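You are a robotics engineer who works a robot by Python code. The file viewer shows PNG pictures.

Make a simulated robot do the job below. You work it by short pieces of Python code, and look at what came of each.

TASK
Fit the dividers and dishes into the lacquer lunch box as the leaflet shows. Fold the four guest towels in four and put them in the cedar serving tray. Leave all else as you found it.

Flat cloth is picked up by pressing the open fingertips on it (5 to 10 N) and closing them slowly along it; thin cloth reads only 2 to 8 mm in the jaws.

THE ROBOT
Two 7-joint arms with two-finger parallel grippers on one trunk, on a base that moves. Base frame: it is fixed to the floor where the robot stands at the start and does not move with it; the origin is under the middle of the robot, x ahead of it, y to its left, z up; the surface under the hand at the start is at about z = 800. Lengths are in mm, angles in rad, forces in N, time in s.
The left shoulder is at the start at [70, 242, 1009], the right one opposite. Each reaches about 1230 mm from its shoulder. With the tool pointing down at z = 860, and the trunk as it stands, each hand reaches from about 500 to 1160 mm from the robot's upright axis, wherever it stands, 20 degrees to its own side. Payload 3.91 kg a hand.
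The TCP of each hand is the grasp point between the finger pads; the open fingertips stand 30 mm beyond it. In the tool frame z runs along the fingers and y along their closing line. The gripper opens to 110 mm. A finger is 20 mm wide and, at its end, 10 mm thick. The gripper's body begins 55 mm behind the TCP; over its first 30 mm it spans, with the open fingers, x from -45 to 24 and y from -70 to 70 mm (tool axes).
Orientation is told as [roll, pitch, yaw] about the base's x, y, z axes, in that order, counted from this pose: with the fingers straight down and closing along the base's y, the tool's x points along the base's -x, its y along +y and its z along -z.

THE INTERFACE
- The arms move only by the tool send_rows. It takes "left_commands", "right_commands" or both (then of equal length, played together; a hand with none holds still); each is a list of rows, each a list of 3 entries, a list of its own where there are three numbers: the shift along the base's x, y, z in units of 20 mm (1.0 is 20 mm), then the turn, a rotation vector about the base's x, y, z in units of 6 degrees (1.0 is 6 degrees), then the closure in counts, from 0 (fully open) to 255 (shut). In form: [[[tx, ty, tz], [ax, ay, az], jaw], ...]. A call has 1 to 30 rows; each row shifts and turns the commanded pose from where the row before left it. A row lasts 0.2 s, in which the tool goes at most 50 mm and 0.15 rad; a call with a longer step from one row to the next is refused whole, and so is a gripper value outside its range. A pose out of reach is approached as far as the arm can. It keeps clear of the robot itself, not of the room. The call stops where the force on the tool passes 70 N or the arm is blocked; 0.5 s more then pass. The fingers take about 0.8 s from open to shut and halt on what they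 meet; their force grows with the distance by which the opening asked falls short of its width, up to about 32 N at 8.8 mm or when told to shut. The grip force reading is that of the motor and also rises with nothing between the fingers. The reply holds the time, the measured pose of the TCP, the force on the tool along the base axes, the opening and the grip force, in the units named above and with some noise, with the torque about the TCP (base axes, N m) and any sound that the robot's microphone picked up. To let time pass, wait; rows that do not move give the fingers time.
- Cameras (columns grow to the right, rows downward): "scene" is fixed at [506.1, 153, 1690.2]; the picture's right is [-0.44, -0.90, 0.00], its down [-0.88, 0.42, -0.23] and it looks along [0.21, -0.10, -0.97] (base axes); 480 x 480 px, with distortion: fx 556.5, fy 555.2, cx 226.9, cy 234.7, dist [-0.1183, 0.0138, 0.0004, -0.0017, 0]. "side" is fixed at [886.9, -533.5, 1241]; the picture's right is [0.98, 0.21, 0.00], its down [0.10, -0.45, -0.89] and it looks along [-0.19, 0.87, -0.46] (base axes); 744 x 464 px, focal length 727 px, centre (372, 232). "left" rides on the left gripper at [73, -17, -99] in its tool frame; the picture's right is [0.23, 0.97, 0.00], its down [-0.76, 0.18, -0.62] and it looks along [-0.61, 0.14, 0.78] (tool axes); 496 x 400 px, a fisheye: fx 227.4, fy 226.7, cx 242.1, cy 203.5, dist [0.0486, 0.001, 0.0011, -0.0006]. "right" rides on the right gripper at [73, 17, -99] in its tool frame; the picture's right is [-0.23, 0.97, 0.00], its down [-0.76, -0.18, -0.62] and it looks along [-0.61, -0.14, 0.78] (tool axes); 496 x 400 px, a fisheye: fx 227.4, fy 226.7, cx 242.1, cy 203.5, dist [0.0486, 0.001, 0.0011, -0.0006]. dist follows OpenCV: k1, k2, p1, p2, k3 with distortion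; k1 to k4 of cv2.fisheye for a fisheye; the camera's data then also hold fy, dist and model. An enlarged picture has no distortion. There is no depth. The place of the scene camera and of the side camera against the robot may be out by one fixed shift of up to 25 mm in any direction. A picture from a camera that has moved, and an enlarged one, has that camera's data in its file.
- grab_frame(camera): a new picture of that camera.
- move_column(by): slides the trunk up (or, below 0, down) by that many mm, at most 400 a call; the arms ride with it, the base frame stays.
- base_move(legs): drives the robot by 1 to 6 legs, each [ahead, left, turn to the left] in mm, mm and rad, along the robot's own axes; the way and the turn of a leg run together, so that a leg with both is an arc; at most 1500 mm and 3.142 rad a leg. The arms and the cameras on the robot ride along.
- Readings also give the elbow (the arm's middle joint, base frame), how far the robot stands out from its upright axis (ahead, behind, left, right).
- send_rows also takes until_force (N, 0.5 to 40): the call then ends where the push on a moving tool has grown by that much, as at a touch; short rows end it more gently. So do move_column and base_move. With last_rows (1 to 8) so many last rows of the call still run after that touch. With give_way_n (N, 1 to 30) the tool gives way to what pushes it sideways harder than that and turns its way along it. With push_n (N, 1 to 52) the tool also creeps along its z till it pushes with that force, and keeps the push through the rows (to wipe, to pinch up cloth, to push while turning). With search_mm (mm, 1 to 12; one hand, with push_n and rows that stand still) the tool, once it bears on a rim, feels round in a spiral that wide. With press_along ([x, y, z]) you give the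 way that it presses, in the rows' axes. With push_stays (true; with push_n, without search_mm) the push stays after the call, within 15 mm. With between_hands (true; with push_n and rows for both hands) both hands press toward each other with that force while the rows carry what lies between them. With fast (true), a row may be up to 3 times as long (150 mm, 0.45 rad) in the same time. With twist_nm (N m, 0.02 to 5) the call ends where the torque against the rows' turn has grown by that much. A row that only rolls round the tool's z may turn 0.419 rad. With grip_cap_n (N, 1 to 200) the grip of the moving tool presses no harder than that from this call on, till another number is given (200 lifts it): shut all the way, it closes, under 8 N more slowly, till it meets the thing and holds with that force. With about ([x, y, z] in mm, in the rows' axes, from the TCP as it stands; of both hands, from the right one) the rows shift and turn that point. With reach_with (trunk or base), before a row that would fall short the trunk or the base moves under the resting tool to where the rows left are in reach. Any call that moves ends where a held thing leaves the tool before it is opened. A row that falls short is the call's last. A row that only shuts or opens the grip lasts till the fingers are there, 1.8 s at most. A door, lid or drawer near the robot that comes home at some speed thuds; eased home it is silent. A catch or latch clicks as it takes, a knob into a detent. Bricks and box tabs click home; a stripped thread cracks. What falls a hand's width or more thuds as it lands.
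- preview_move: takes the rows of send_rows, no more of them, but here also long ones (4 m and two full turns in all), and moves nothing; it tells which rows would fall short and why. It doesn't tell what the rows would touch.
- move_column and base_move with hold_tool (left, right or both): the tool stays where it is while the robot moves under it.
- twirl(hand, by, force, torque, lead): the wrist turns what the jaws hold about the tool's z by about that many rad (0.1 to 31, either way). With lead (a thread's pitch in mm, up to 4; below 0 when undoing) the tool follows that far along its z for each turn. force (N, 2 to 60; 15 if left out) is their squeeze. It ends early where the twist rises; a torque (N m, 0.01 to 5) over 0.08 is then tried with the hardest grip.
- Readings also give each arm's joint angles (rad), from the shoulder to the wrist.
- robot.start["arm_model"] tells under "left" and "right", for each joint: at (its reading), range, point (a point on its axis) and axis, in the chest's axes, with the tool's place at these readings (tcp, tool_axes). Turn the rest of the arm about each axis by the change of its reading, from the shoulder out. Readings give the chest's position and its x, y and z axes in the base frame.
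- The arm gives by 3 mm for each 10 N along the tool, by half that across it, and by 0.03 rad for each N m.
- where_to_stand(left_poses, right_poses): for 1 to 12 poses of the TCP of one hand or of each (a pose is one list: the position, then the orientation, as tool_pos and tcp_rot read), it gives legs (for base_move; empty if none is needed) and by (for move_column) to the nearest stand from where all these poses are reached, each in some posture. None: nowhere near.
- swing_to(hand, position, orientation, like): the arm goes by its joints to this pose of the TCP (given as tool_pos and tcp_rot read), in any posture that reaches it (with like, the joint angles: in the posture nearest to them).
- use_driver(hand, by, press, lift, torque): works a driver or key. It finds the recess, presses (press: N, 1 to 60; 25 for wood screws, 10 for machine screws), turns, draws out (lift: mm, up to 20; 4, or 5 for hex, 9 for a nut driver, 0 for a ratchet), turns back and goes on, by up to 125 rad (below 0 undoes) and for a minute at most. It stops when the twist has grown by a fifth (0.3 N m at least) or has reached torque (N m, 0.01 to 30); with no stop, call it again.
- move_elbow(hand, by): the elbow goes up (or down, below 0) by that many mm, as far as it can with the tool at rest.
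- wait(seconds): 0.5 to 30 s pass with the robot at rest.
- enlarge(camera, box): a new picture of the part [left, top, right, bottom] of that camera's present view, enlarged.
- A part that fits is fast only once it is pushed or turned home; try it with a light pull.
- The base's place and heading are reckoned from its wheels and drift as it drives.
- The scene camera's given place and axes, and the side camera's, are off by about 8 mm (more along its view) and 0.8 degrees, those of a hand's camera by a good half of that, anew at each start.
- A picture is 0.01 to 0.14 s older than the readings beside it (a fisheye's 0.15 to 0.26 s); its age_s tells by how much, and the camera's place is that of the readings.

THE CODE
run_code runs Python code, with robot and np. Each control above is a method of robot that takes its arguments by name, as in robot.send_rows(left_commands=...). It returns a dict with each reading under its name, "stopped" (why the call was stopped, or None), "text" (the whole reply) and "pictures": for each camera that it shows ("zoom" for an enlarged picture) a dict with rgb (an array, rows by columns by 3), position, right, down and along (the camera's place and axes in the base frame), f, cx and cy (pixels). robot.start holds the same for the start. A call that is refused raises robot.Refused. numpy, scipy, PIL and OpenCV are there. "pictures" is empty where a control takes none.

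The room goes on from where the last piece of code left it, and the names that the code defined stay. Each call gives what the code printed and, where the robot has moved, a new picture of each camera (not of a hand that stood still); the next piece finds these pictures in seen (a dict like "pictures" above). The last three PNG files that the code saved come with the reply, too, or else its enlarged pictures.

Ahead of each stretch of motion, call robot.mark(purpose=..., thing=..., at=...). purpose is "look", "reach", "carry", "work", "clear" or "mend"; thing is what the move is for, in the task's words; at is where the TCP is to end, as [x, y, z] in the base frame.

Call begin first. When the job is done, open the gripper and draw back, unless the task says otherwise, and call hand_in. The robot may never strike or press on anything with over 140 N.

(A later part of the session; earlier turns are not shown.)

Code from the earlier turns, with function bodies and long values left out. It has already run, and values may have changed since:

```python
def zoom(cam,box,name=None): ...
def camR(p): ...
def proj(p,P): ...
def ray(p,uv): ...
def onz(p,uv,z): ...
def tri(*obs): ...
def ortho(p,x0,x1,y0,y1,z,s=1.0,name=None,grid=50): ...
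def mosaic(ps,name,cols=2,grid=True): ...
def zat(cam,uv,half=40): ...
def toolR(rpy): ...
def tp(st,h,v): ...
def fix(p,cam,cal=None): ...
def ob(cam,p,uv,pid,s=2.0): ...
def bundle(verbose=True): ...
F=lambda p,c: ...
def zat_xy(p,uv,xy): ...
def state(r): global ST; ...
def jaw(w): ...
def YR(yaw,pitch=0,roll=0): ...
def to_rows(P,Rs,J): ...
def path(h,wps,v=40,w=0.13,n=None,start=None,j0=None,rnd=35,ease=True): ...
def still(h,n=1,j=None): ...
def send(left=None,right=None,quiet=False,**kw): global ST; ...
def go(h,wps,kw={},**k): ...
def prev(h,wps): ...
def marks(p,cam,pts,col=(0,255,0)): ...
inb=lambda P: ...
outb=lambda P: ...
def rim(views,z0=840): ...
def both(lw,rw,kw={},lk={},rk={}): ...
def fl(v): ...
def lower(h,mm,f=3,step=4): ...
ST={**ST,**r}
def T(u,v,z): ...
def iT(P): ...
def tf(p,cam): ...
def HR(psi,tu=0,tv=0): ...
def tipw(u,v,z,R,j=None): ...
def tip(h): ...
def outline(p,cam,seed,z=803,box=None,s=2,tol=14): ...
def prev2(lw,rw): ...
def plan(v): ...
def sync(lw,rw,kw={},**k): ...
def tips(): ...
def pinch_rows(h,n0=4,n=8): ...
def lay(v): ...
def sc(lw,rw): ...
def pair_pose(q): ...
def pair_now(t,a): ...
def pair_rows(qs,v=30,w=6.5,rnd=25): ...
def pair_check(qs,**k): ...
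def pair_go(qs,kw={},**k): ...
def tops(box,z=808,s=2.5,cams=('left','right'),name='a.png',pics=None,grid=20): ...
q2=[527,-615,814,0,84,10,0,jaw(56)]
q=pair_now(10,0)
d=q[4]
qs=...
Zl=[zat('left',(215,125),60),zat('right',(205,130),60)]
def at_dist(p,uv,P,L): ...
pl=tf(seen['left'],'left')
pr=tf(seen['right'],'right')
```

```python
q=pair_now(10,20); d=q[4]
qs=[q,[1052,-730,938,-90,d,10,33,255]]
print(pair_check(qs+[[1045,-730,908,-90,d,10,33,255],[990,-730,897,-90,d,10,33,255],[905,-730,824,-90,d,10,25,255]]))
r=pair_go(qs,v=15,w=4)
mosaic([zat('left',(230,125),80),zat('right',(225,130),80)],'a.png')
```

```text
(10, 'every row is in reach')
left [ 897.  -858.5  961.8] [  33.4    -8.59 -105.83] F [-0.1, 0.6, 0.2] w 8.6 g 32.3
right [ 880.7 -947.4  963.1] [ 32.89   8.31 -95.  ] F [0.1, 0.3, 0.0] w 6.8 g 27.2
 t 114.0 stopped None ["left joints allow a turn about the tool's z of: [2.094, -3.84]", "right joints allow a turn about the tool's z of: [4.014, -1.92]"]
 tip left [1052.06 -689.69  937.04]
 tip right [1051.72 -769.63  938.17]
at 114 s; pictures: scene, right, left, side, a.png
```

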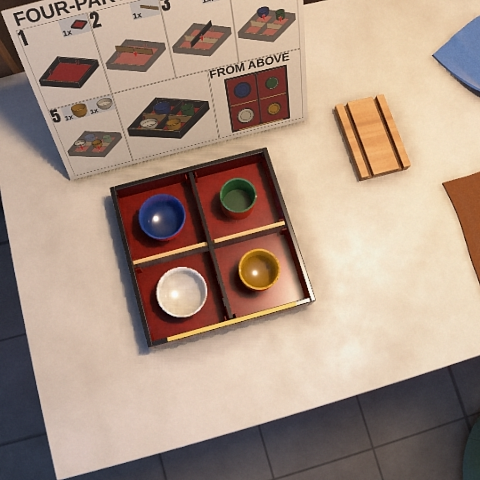

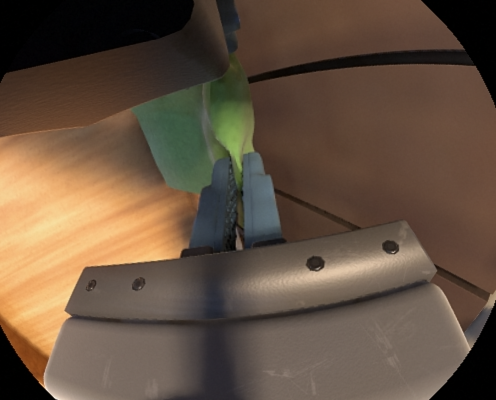

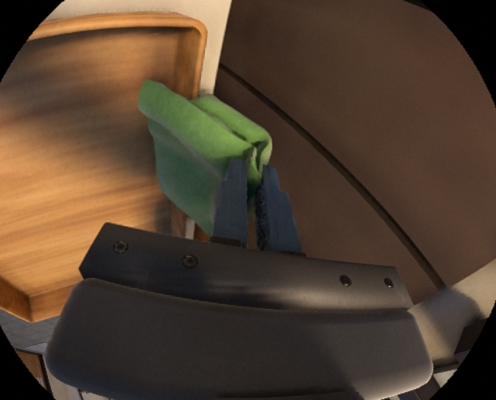

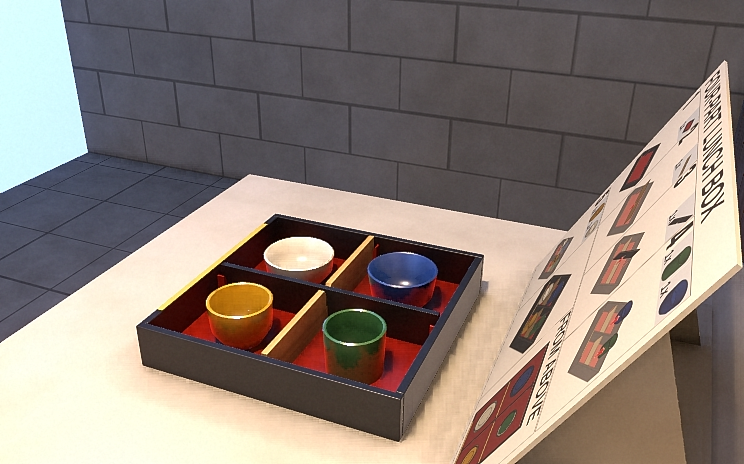

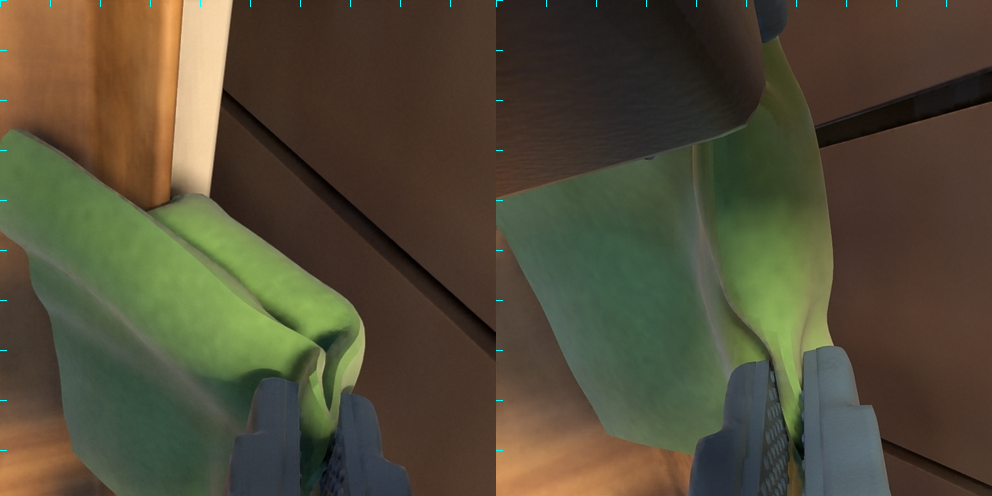

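```python
pl=tf(seen['left'],'left'); pr=tf(seen['right'],'right')
print('near half fold corner',at_dist(pl,(143,88),tip('left'),110),'far',at_dist(pl,(205,96),tip('left'),100))
print('near half open corner',tri((pl,(160,188)),(pr,(168,186))))
print('rim',onz(pl,[(206,35),(200,90),(180,235),(100,14)],858))
```

```text
near half fold corner [ 999.83 -666.83  842.97] far [1057.85 -681.09  837.58]
near half open corner (array([1014.94, -797.  ,  833.35]), [0.2, 0.2])
rim [[1041.06 -620.97  858.  ]
 [1043.03 -665.69  858.  ]
 [1032.97 -876.31  858.  ]
 [ 969.7  -606.97  858.  ]]
at 114 s; pictures: none, as the robot has not moved
```

```python
q=pair_now(10,33); d=q[4]
qs=[q,[1044,-730,903,-90,d,10,33,255],[985,-730,895,-90,d,10,33,255]]
r=pair_go(qs,v=12,w=4,rnd=14)
mosaic([zat('left',(230,125),80),zat('right',(225,130),80)],'a.png')
```

```text
left [ 830.3 -846.2  919.7] [  33.4    -8.08 -105.71] F [0.2, 0.5, 0.0] w 8.6 g 32.3
right [ 814.8 -935.4  919.9] [ 33.58   8.48 -95.  ] F [0.3, 0.2, 0.2] w 6.8 g 27.7
 t 117.0 stopped None ["left joints allow a turn about the tool's z of: [2.269, -3.665]", "right joints allow a turn about the tool's z of: [3.84, -2.094]"]
 tip left [ 984.27 -689.26  894.9 ]
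 tip right [ 985.03 -769.53  895.18]
at 117 s; pictures: scene, right, left, side, a.png
```

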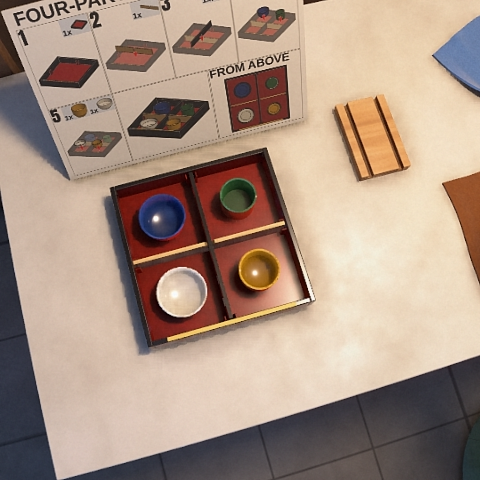

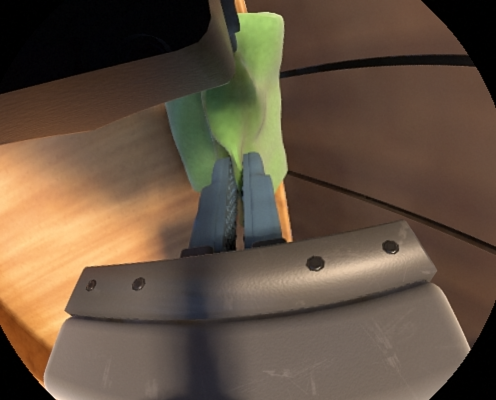

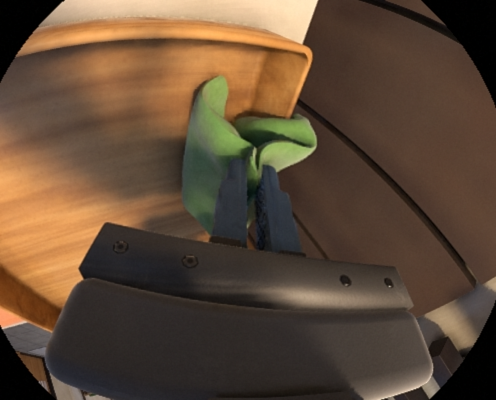

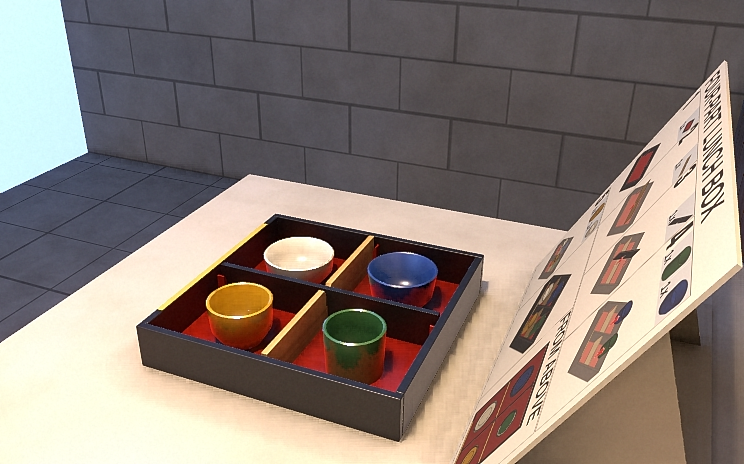

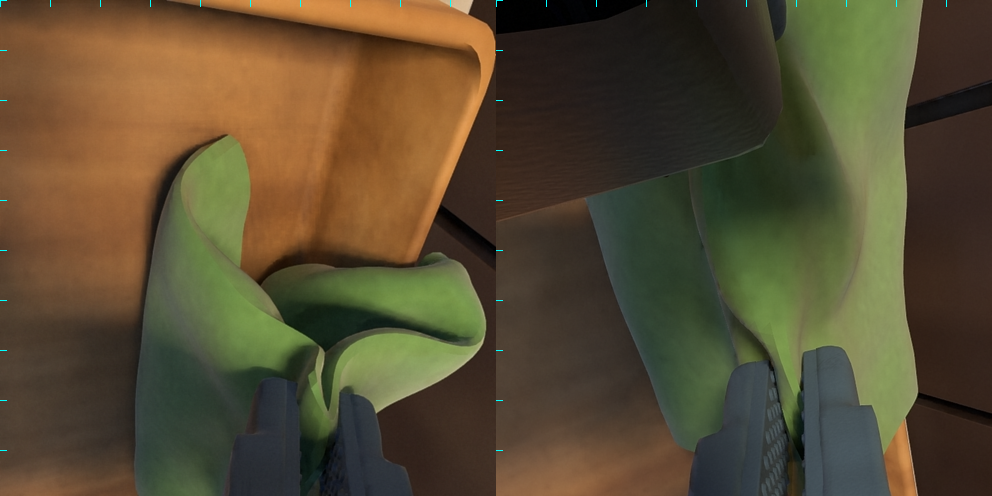

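```python
pl=tf(seen['left'],'left'); print(onz(pl,[(222,75),(226,110)],810))
q=pair_now(10,33); d=q[4]
qs=[q,[940,-730,882,-90,d,10,31,255]]
r=pair_go(qs,v=12,w=4,rnd=14)
mosaic([zat('left',(260,125),80),zat('right',(250,130),80)],'a.png')
```

```text
[[ 995.79 -653.58  810.  ]
 [1006.85 -688.4   810.  ]]
left [ 787.8 -838.1  908.2] [  31.4    -8.71 -105.31] F [0.2, 0.4, 0.0] w 8.6 g 31.8
right [ 771.  -927.5  907.3] [ 31.8    8.31 -95.23] F [0.2, 0.3, 0.1] w 6.8 g 27.8
 t 118.5 stopped None ["left joints allow a turn about the tool's z of: [2.443, -3.491]", "right joints allow a turn about the tool's z of: [3.665, -2.269]"]
 tip left [ 940.13 -689.05  882.89]
 tip right [ 939.76 -769.72  882.07]
at 119 s; pictures: scene, right, left, side, a.png
```

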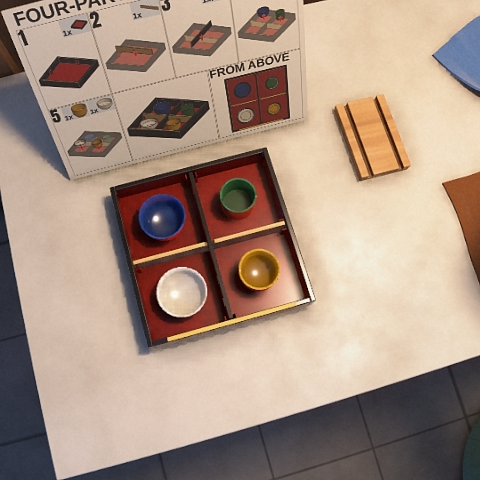

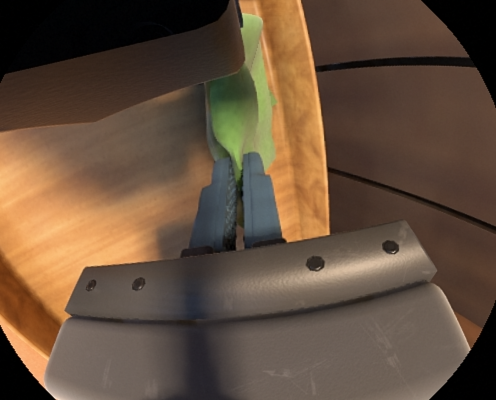

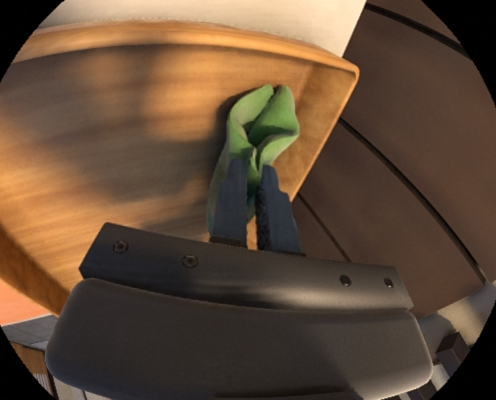

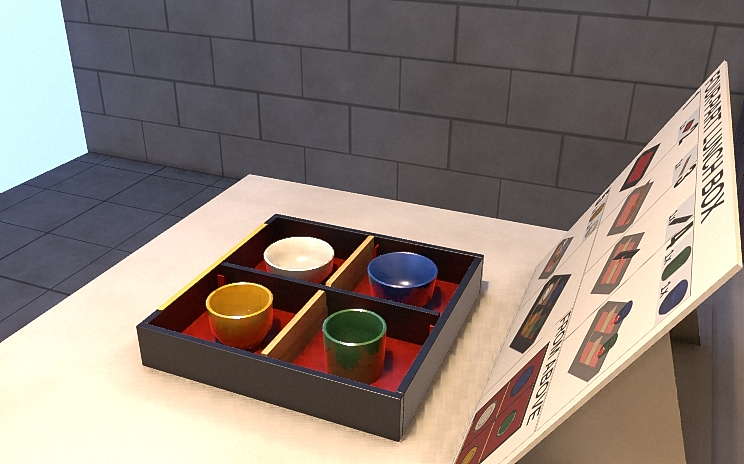

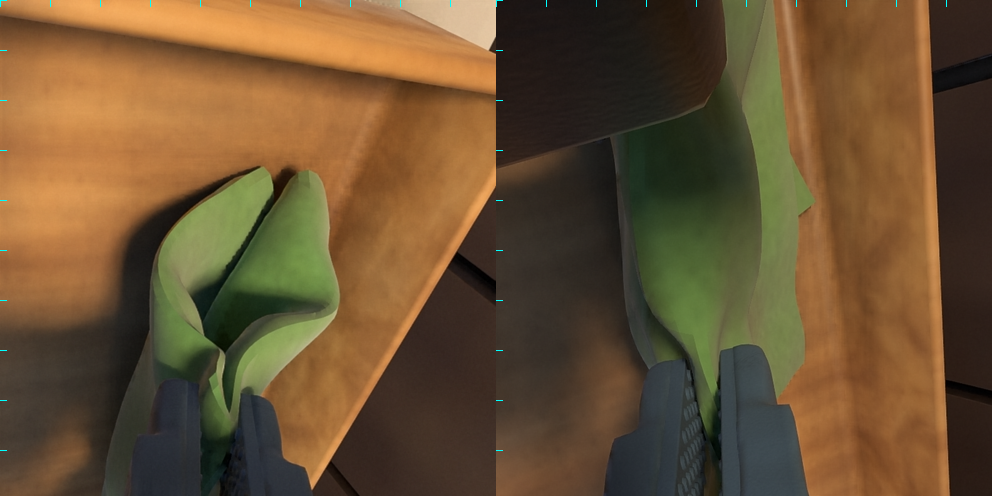

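```python
q=pair_now(10,31); d=q[4]
qs=[q,[903,-730,846,-90,d,10,30,255],[887,-730,824,-90,d,10,28,255]]
r=pair_go(qs,v=12,w=4,rnd=14)
mosaic([zat('left',(290,135),80),zat('right',(280,110),90)],'a.png')
```

```text
left [ 736.8 -830.   850.3] [  28.71   -8.59 -105.02] F [0.2, 0.3, 1.6] w 8.6 g 32.5
right [ 720.2 -919.5  850.5] [ 28.42   9.22 -95.4 ] F [0.3, 0.4, 0.7] w 6.8 g 27.3
 t 120.7 stopped None ["left joints allow a turn about the tool's z of: [2.618, -3.491]", "right joints allow a turn about the tool's z of: [3.665, -2.269]"]
 tip left [ 887.3  -690.07  824.28]
 tip right [ 886.79 -770.56  824.46]
at 121 s; pictures: scene, right, left, side, a.png
```

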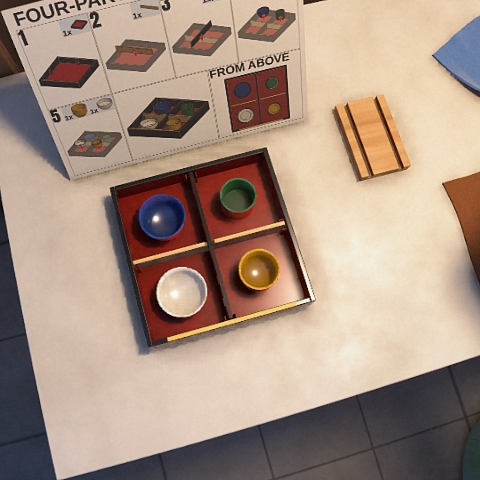

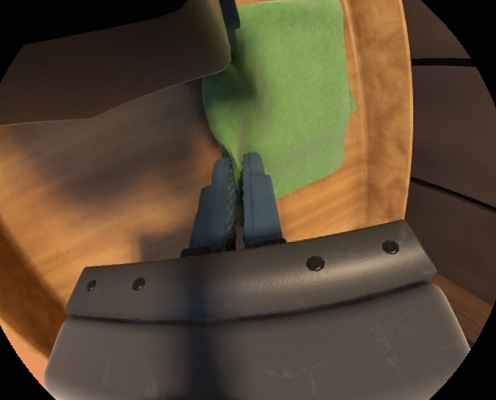

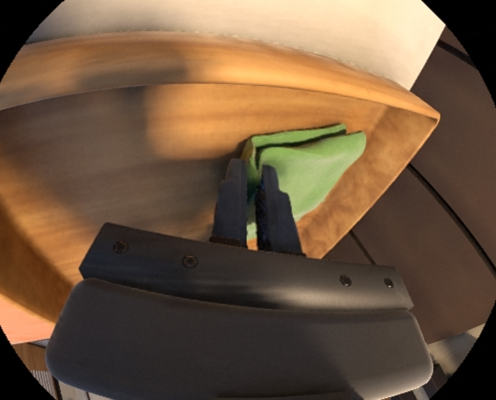

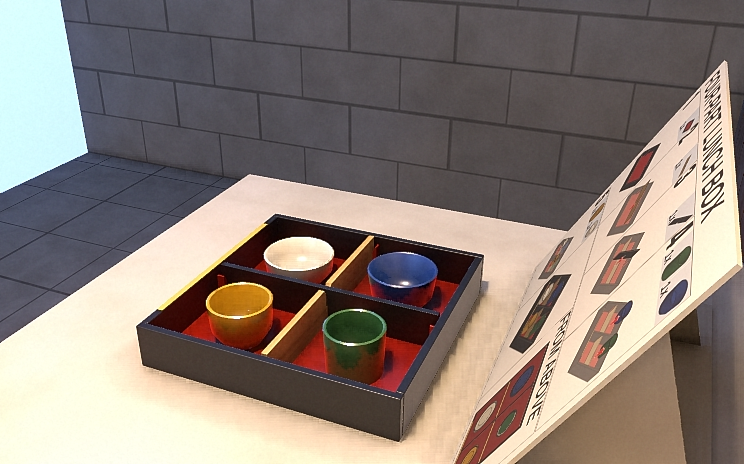

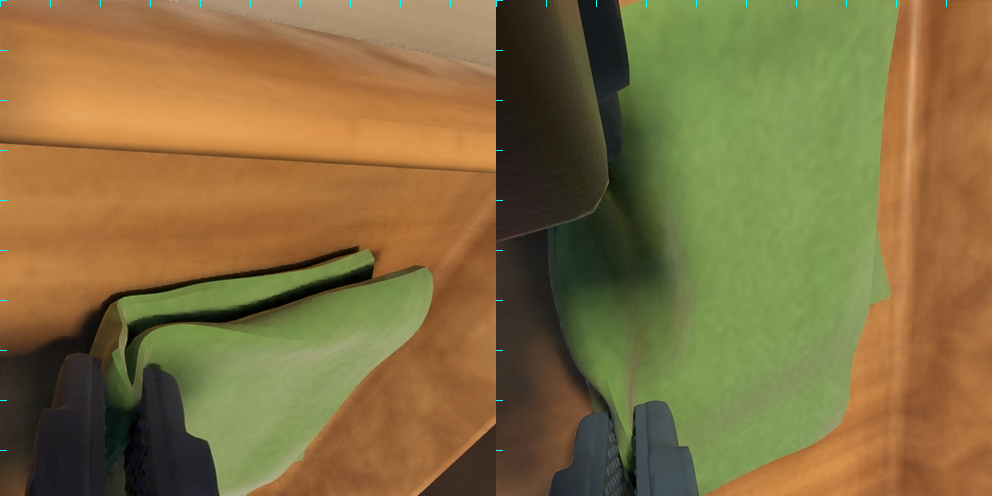

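```python
q=pair_now(10,28); d=q[4]
robot.mark(purpose='clear',thing='green guest towel',at=fl(pair_pose([850,-760,930,-90,130,6,15])['left'][0]))
def release(j,up=5):
    rows=[[[0,0,up/20],[0,0,0],int(j)]]+[[[0,0,0],[0,0,0],int(j)]]*2
    return send(left=rows,right=rows,quiet=True)
release(jaw(36))
q=pair_now(10,28)
r=pair_go([q,[q[0]-26,q[1],870,-90,d,10,25,jaw(36)],[850,-760,930,-90,130,6,15,jaw(56)]],v=25)
tops((820,1060,-860,-600),z=818,s=3)
mosaic([zat('left',(310,150),80),zat('right',(310,110),90)],'b.png')
```

```text
left [ 704.4 -831.6  958.8] [  15.01   -6.19 -101.87] F [0.0, 0.1, 0.2] w 56.9 g 0.0
right [ 681.2 -964.5  959.2] [ 15.01   6.02 -98.78] F [-0.1, 0.7, -0.1] w 56.5 g 0.1
 t 123.5 stopped None ["left joints allow a turn about the tool's z of: [2.443, -3.491]", "right joints allow a turn about the tool's z of: [4.014, -2.094]"]
 tip left [ 849.36 -695.67  929.99]
 tip right [ 850.29 -823.99  930.38]
at 124 s; pictures: scene, right, left, side, a.png, b.png
```

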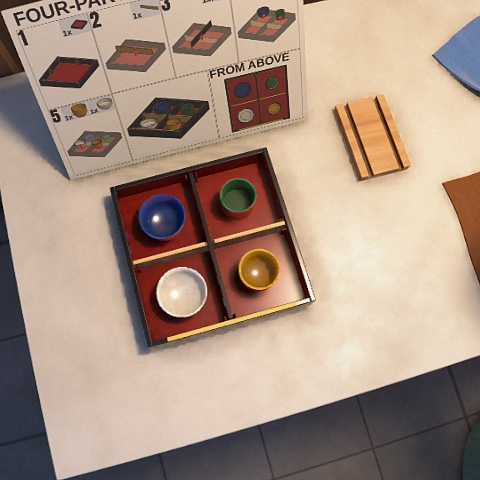

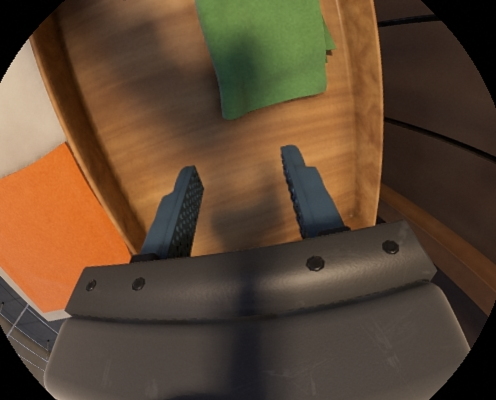

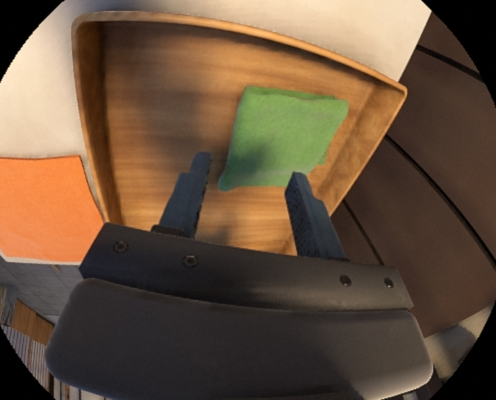

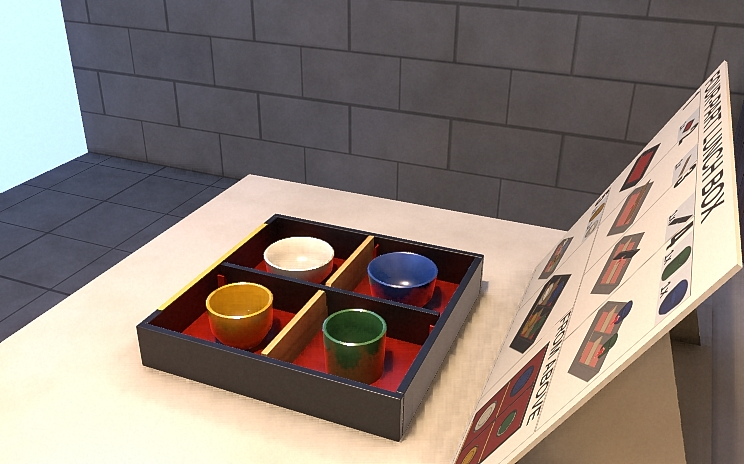

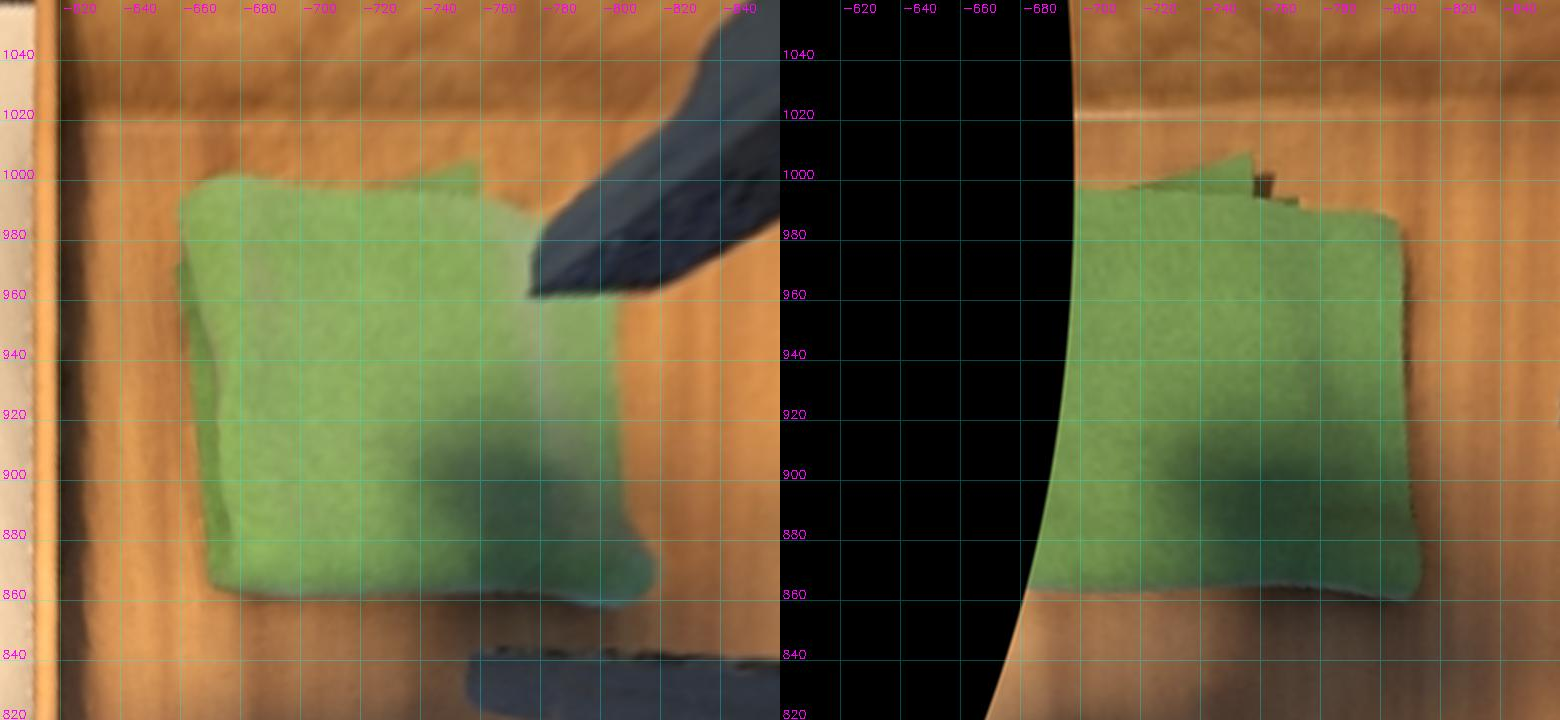

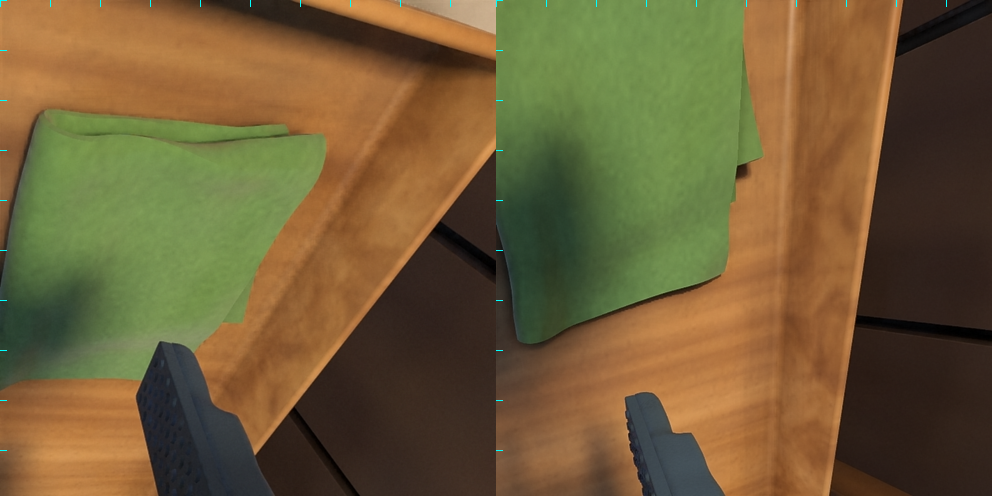

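```python
q=pair_now(6,15)
qs=[q,[680,-860,930,-90,200,0,3,jaw(56)],[549,-902,880,-90,214,0,0,jaw(56)],[549,-902,840,-90,214,0,0,jaw(56)]]
robot.mark(purpose='reach',thing='orange guest towel',at=fl(pair_pose([549,-902,804,-90,214,0,0])['left'][0]))
print(pair_check(qs))
r=pair_go(qs,v=38,rnd=40)
tops((380,720,-1080,-730),z=804,s=2.2)
```

```text
(15, 'every row is in reach')
left [ 399.8 -880.2  869. ] [  -0.11   -0.11 -100.61] F [0.0, 0.0, -0.2] w 56.9 g 0.0
right [  360.9 -1091.1   868.6] [   0.      0.17 -100.32] F [-0.1, 0.2, 0.2] w 56.5 g 0.0
 t 127.0 stopped None ["left joints allow a turn about the tool's z of: [2.967, -3.491]", "right joints allow a turn about the tool's z of: [3.665, -2.094]"]
 tip left [ 550.6  -794.64  839.  ]
 tip right [  550.08 -1008.95   838.6 ]
at 127 s; pictures: scene, right, left, side, a.png
```

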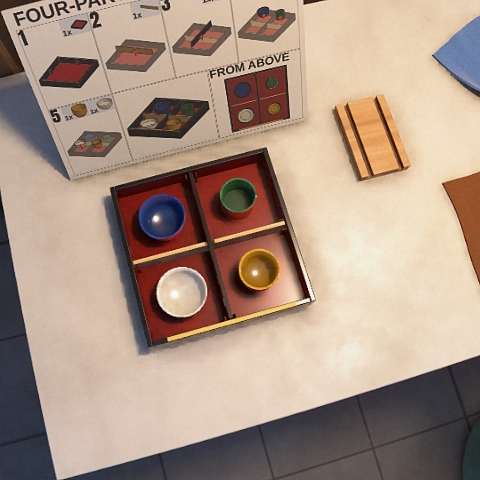

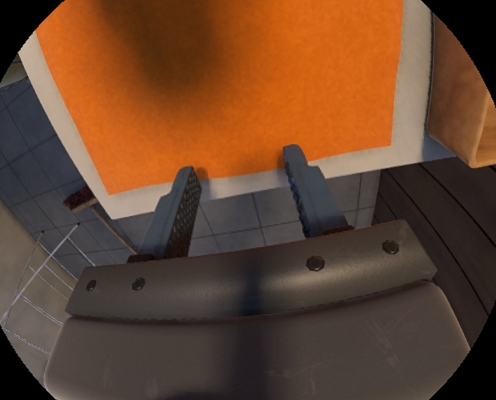

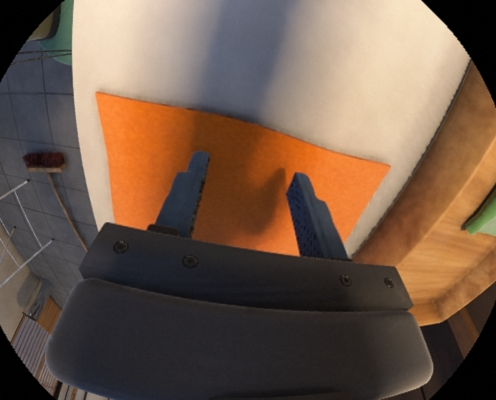

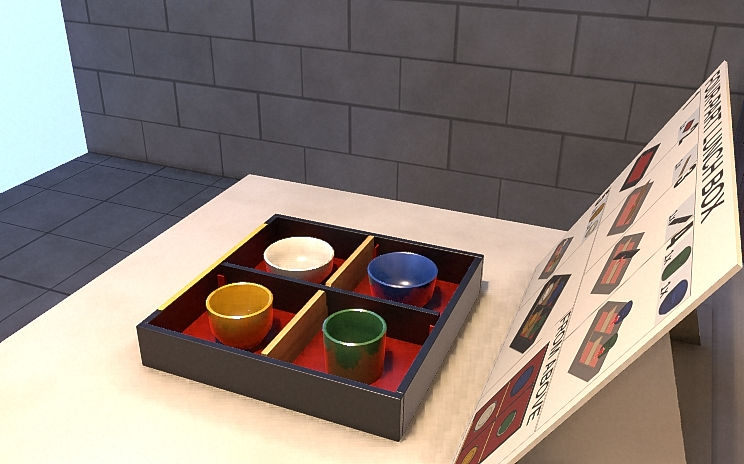

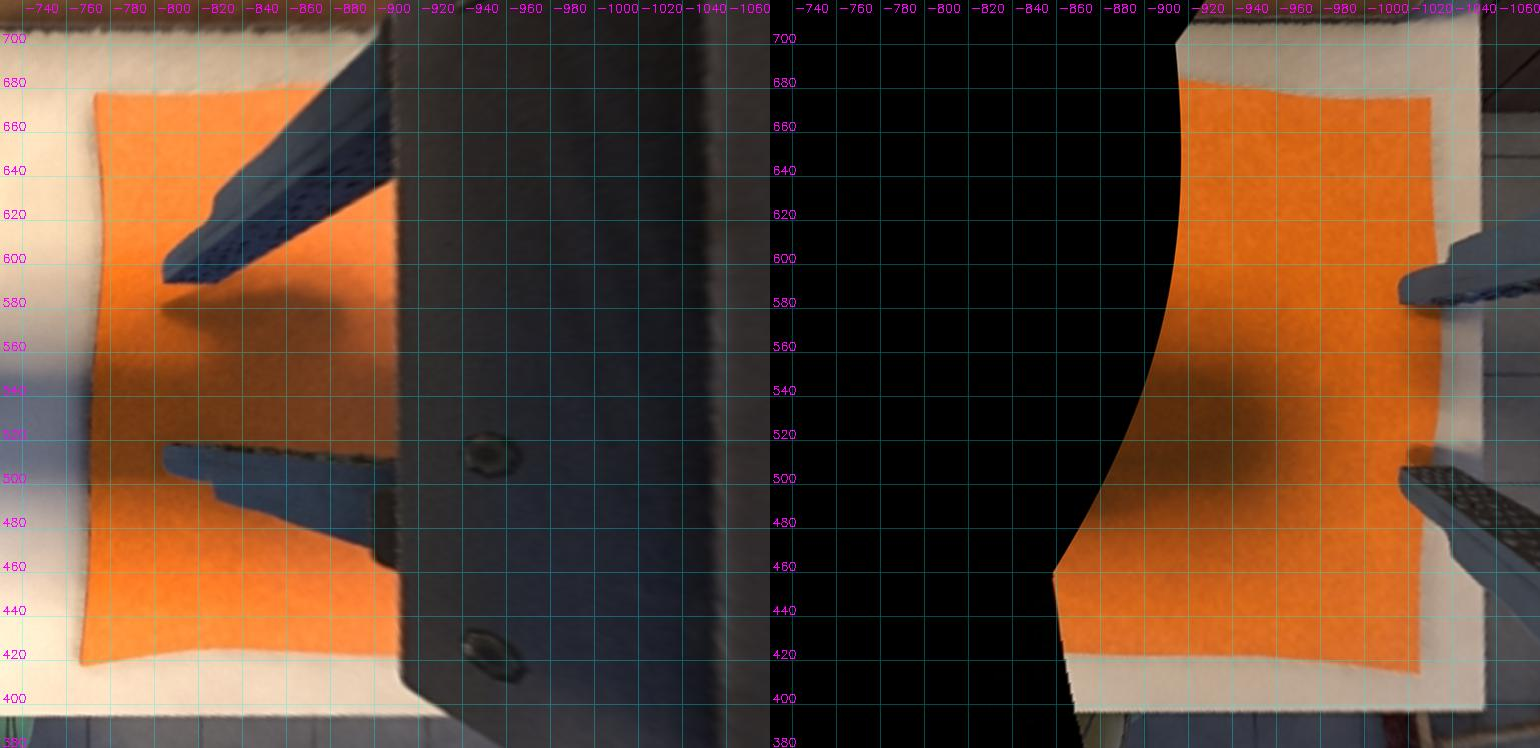

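```python
r=sync([tipw(551,-794,808,HR(-90))],[tipw(548,-1009,808,HR(-90))],v=20); tips()
robot.mark(purpose='work',thing='orange guest towel',at=fl(T(551,-794,834)))
r=send(left=pinch_rows('left',3,8),right=pinch_rows('right',3,8),push_n=7); tips()
tops((380,720,-1080,-730),z=804,s=2.2)
mosaic([zat('left',(250,150),60),zat('right',(240,170),60)],'b.png')
```

```text
left [ 399.4 -879.4  838.6] [  -0.11    0.   -100.1 ] F [0.0, -0.2, 0.1] w 56.9 g 0.1
right [  358.3 -1090.7   838.6] [  -0.23   -0.29 -100.32] F [0.0, 0.2, 0.3] w 56.5 g 0.0
 t 128.1 stopped None ["left joints allow a turn about the tool's z of: [2.967, -3.491]", "right joints allow a turn about the tool's z of: [3.665, -2.094]"]
 tip left [ 550.07 -793.87  808.6 ]
 tip right [  547.33 -1009.26   808.6 ]
left [ 400.2 -879.3  833.2] [   0.17    0.   -100.1 ] F [0.4, -1.9, 7.3] w 8.6 g 8.6
right [  358.7 -1090.9   833.9] [   0.      0.11 -100.32] F [1.5, 1.0, 6.9] w 7.2 g 28.8
 t 136.0 stopped None ["left joints allow a turn about the tool's z of: [2.967, -3.491]", "right joints allow a turn about the tool's z of: [3.665, -2.094]"]
 tip left [ 550.99 -793.63  803.2 ]
 tip right [  547.88 -1009.18   803.9 ]
at 136 s; pictures: scene, right, left, side, a.png, b.png
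```

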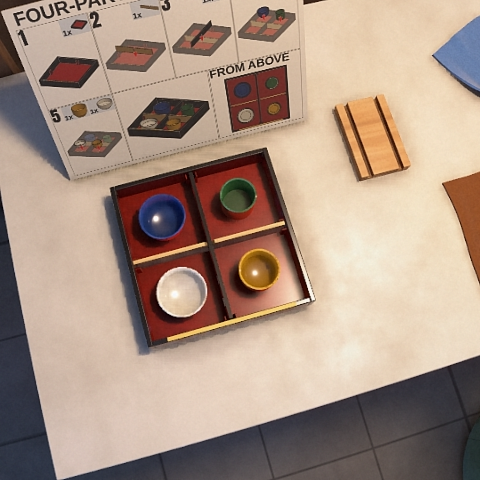

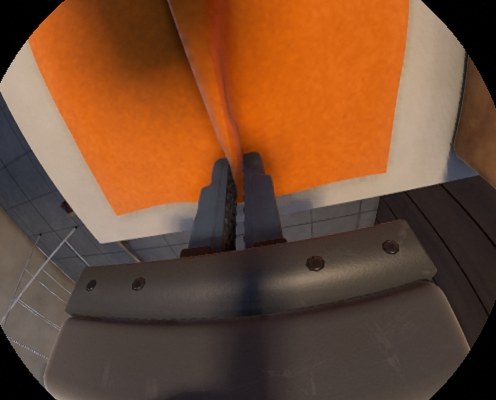

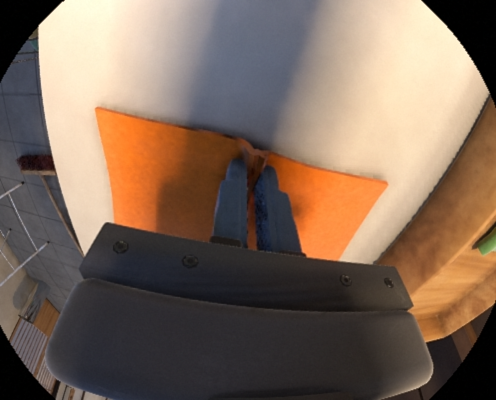

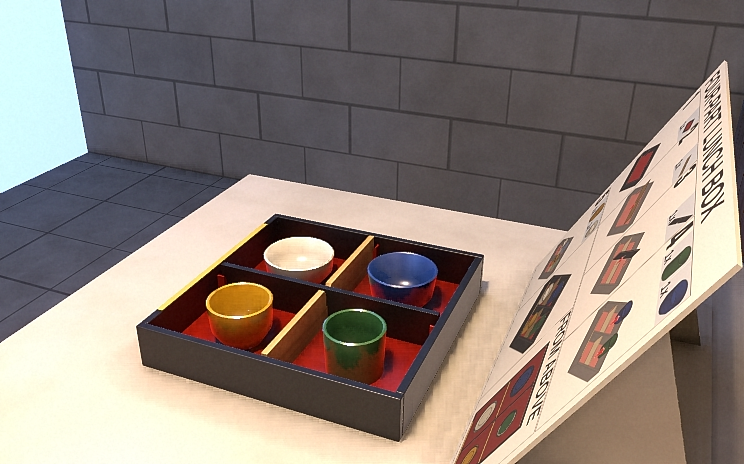

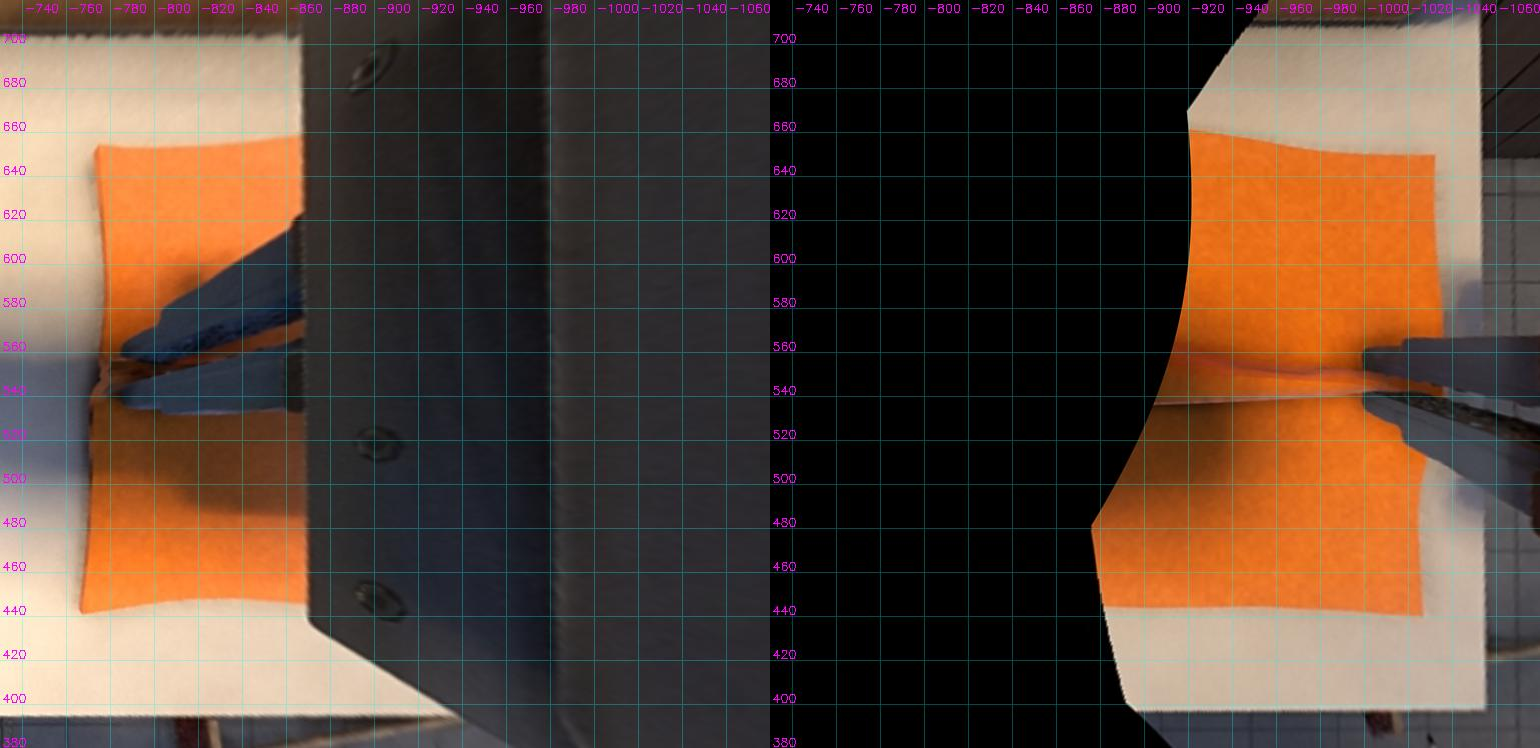

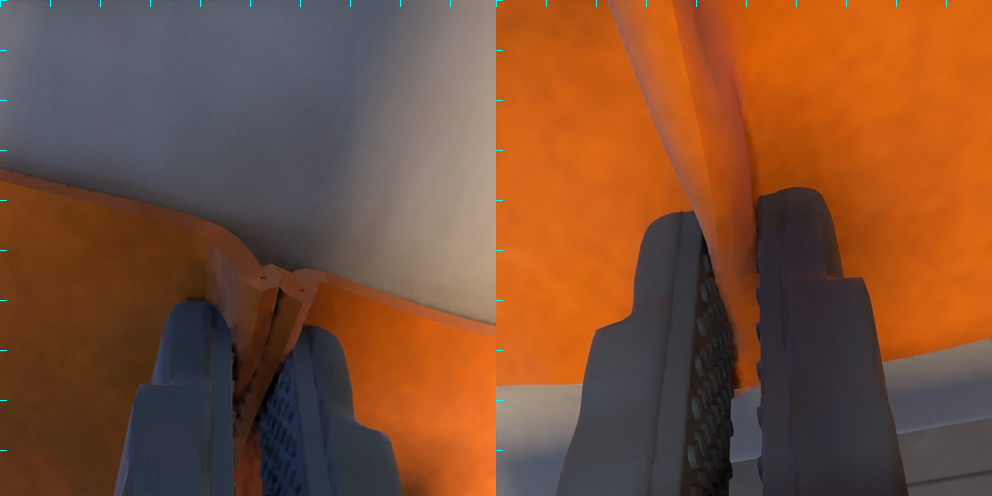

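```python
q=pair_now(0,0); d=q[4]; cv=q[1]; print(q)
qs=[q,[q[0],cv,835,q[3],d,0,0,255],[560,cv,900,-90,d,0,0,255],[608,cv,928,-90,d,0,0,255]]
robot.mark(purpose='work',thing='orange guest towel',at=fl(pair_pose([485,cv,813,-90,d,0,22])['left'][0]))
r=pair_go(qs,v=17,rnd=30)
Zm=[zat('left',(250,130),70),zat('right',(240,130),90)]
assert ST['left_width']>2 and ST['right_width']>2
q=pair_now(0,0)
r=pair_go([q,[598,cv,908,-90,d,0,3,255],[510,cv,826,-90,d,0,20,255],[485,cv,813,-90,d,0,22,255]],v=15,rnd=20)
Zm+=[zat('left',(300,150),70),zat('right',(290,110),90)]
mosaic(Zm,'a.png')
```

```text
[np.float64(549.4333580663938), np.float64(-901.4002413537089), np.float64(803.5500974999393), np.float64(-90.82580721328111), np.float64(215.57278594575195), 0, 0, 255]
left [ 455.8 -889.5  955.4] [   0.      0.11 -100.1 ] F [-0.2, -0.8, -0.1] w 8.3 g 8.3
right [  418.1 -1101.7   955.2] [   0.     -0.29 -100.32] F [-0.2, 1.1, -0.2] w 6.1 g 24.8
 t 138.9 stopped None ["left joints allow a turn about the tool's z of: [2.793, -3.665]", "right joints allow a turn about the tool's z of: [3.84, -2.094]"]
 tip left [ 607.42 -793.66  925.4 ]
 tip right [  608.25 -1009.4    925.2 ]
left [ 323.4 -865.2  841.2] [  21.6     0.11 -100.61] F [0.0, -0.6, 0.0] w 8.3 g 7.7
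right [  284.5 -1077.8   841.2] [  22.12   -0.11 -100.32] F [0.7, 1.4, 0.4] w 5.0 g 22.2
 t 144.2 stopped None ["left joints allow a turn about the tool's z of: [3.316, -2.618]", "right joints allow a turn about the tool's z of: [3.491, -2.269]"]
 tip left [ 483.86 -793.48  813.31]
 tip right [  483.83 -1009.67   813.41]
at 144 s; pictures: scene, right, left, side, a.png
```

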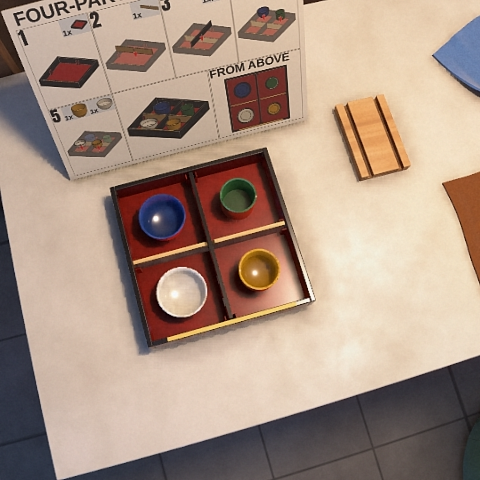

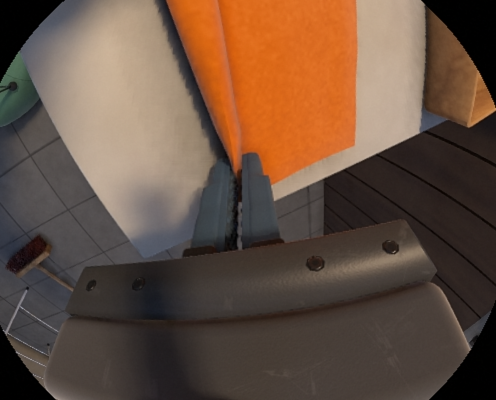

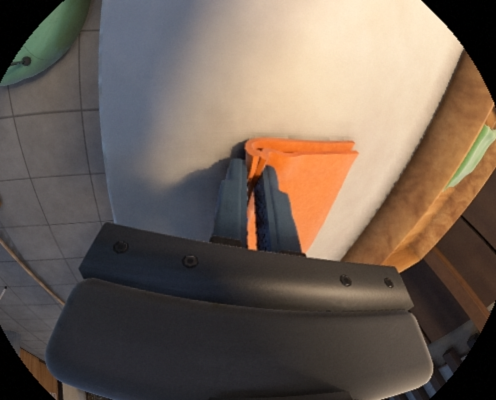

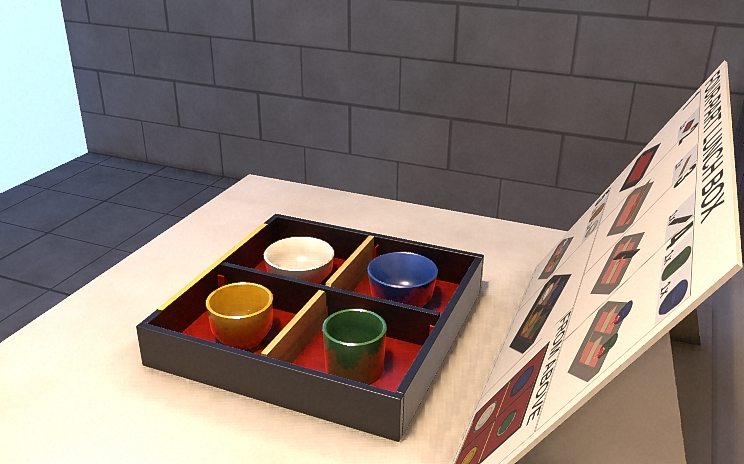

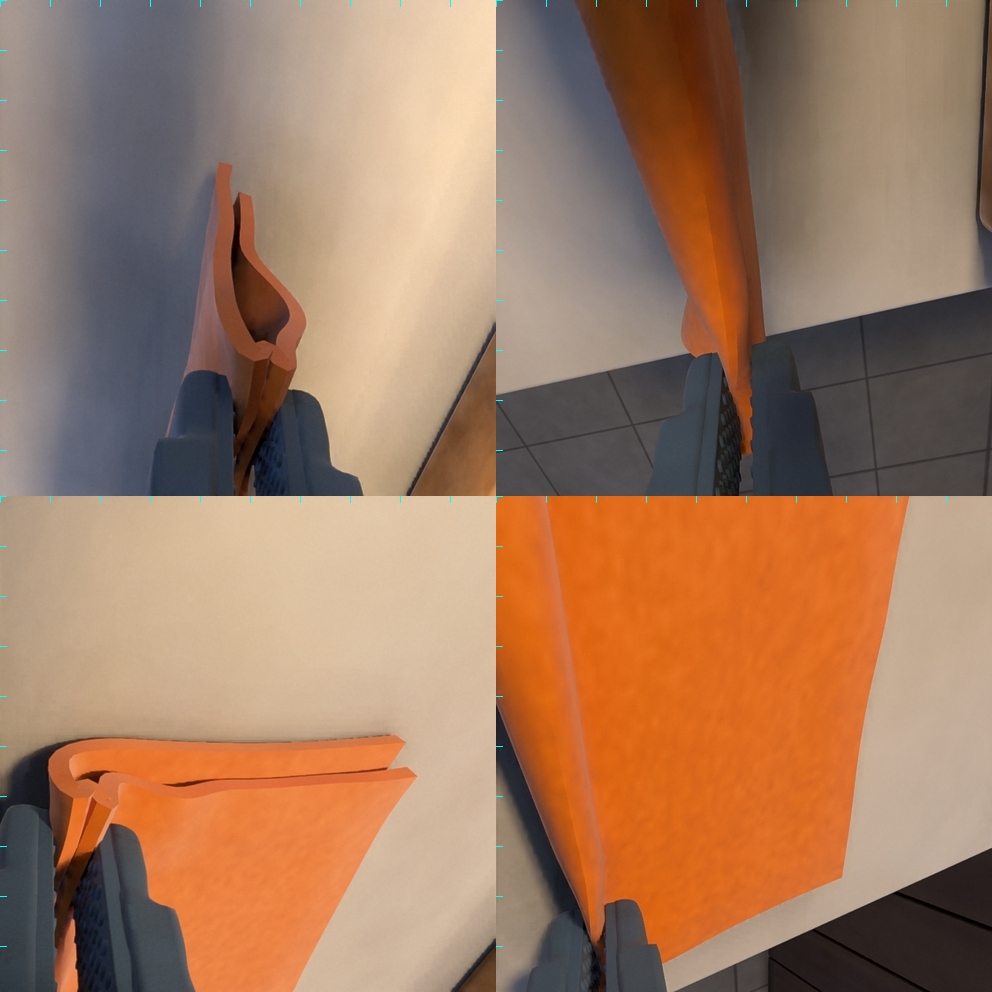

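```python
q=pair_now(0,22)
for cv in [-902]:
  for t in [10,14]:
    qs=[q,[q[0]-22,q[1],865,-90,214,0,20,jaw(36)],[527,cv,890,0,84,t,0,jaw(56)],[527,cv,805,0,84,t,0,255],[540,cv,940,-8,84,t,0,255],[620,cv,990,-45,84,t,3,255],[1010,-895,990,-90,84,t,30,255],[1030,-895,930,-90,84,t,33,255],[985,-895,895,-90,84,t,33,255],[887,-895,824,-90,84,t,28,255]]
    print(cv,t,pair_check(qs))
```

```text
-902 10 (52, 'every row is in reach')
-902 14 (53, 'every row is in reach')
at 144 s; pictures: scene, side
```

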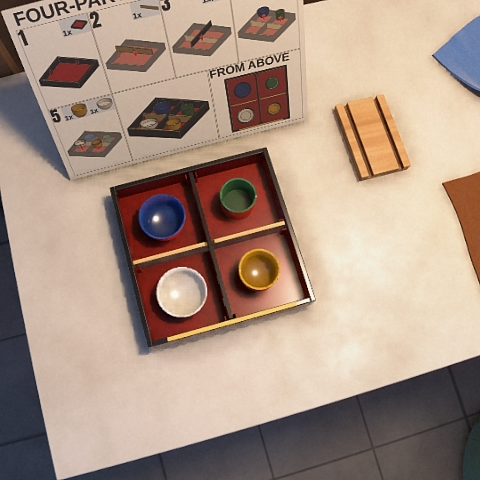

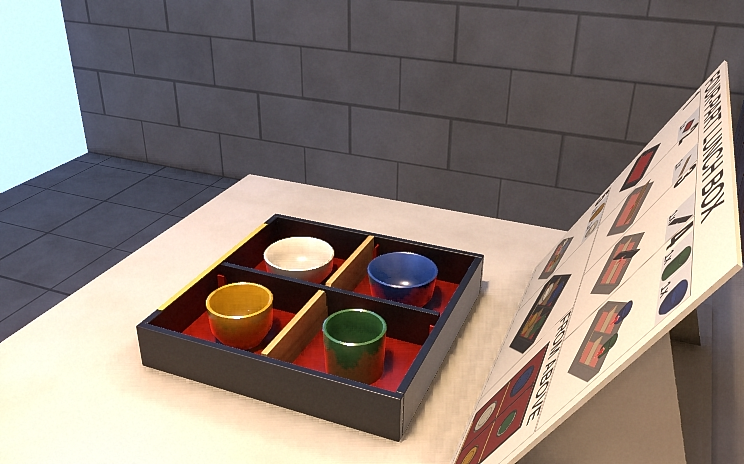

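```python
robot.mark(purpose='clear',thing='orange guest towel',at=fl(pair_pose([462,-902,865,-90,214,0,20])['left'][0]))
send(left=still('left',1,jaw(36)),right=still('right',1,jaw(36)),quiet=True)
q=pair_now(0,22)
qs=[q,[q[0]-22,q[1],865,-90,214,0,20,jaw(36)],[530,-902,880,0,88,10,0,jaw(56)]]
robot.mark(purpose='reach',thing='orange guest towel',at=fl(pair_pose([530,-902,807,0,88,10,0])['left'][0]))
r=pair_go(qs)
tops((430,650,-1075,-725),s=3)
```

```text
left [ 312.  -974.1  909.6] [  0.    -9.91 -10.2 ] F [0.1, 0.2, -0.1] w 57.2 g 0.0
right [ 408.1 -990.8  909.2] [  0.11   9.91 -10.03] F [-0.3, 0.4, -0.1] w 55.1 g 0.0
 t 149.2 stopped None ["left joints allow a turn about the tool's z of: [4.712, -1.396]", "right joints allow a turn about the tool's z of: [5.411, -0.698]"]
 tip left [ 486.22 -902.65  880.05]
 tip right [ 573.43 -901.88  879.65]
at 149 s; pictures: scene, right, left, side, a.png
```

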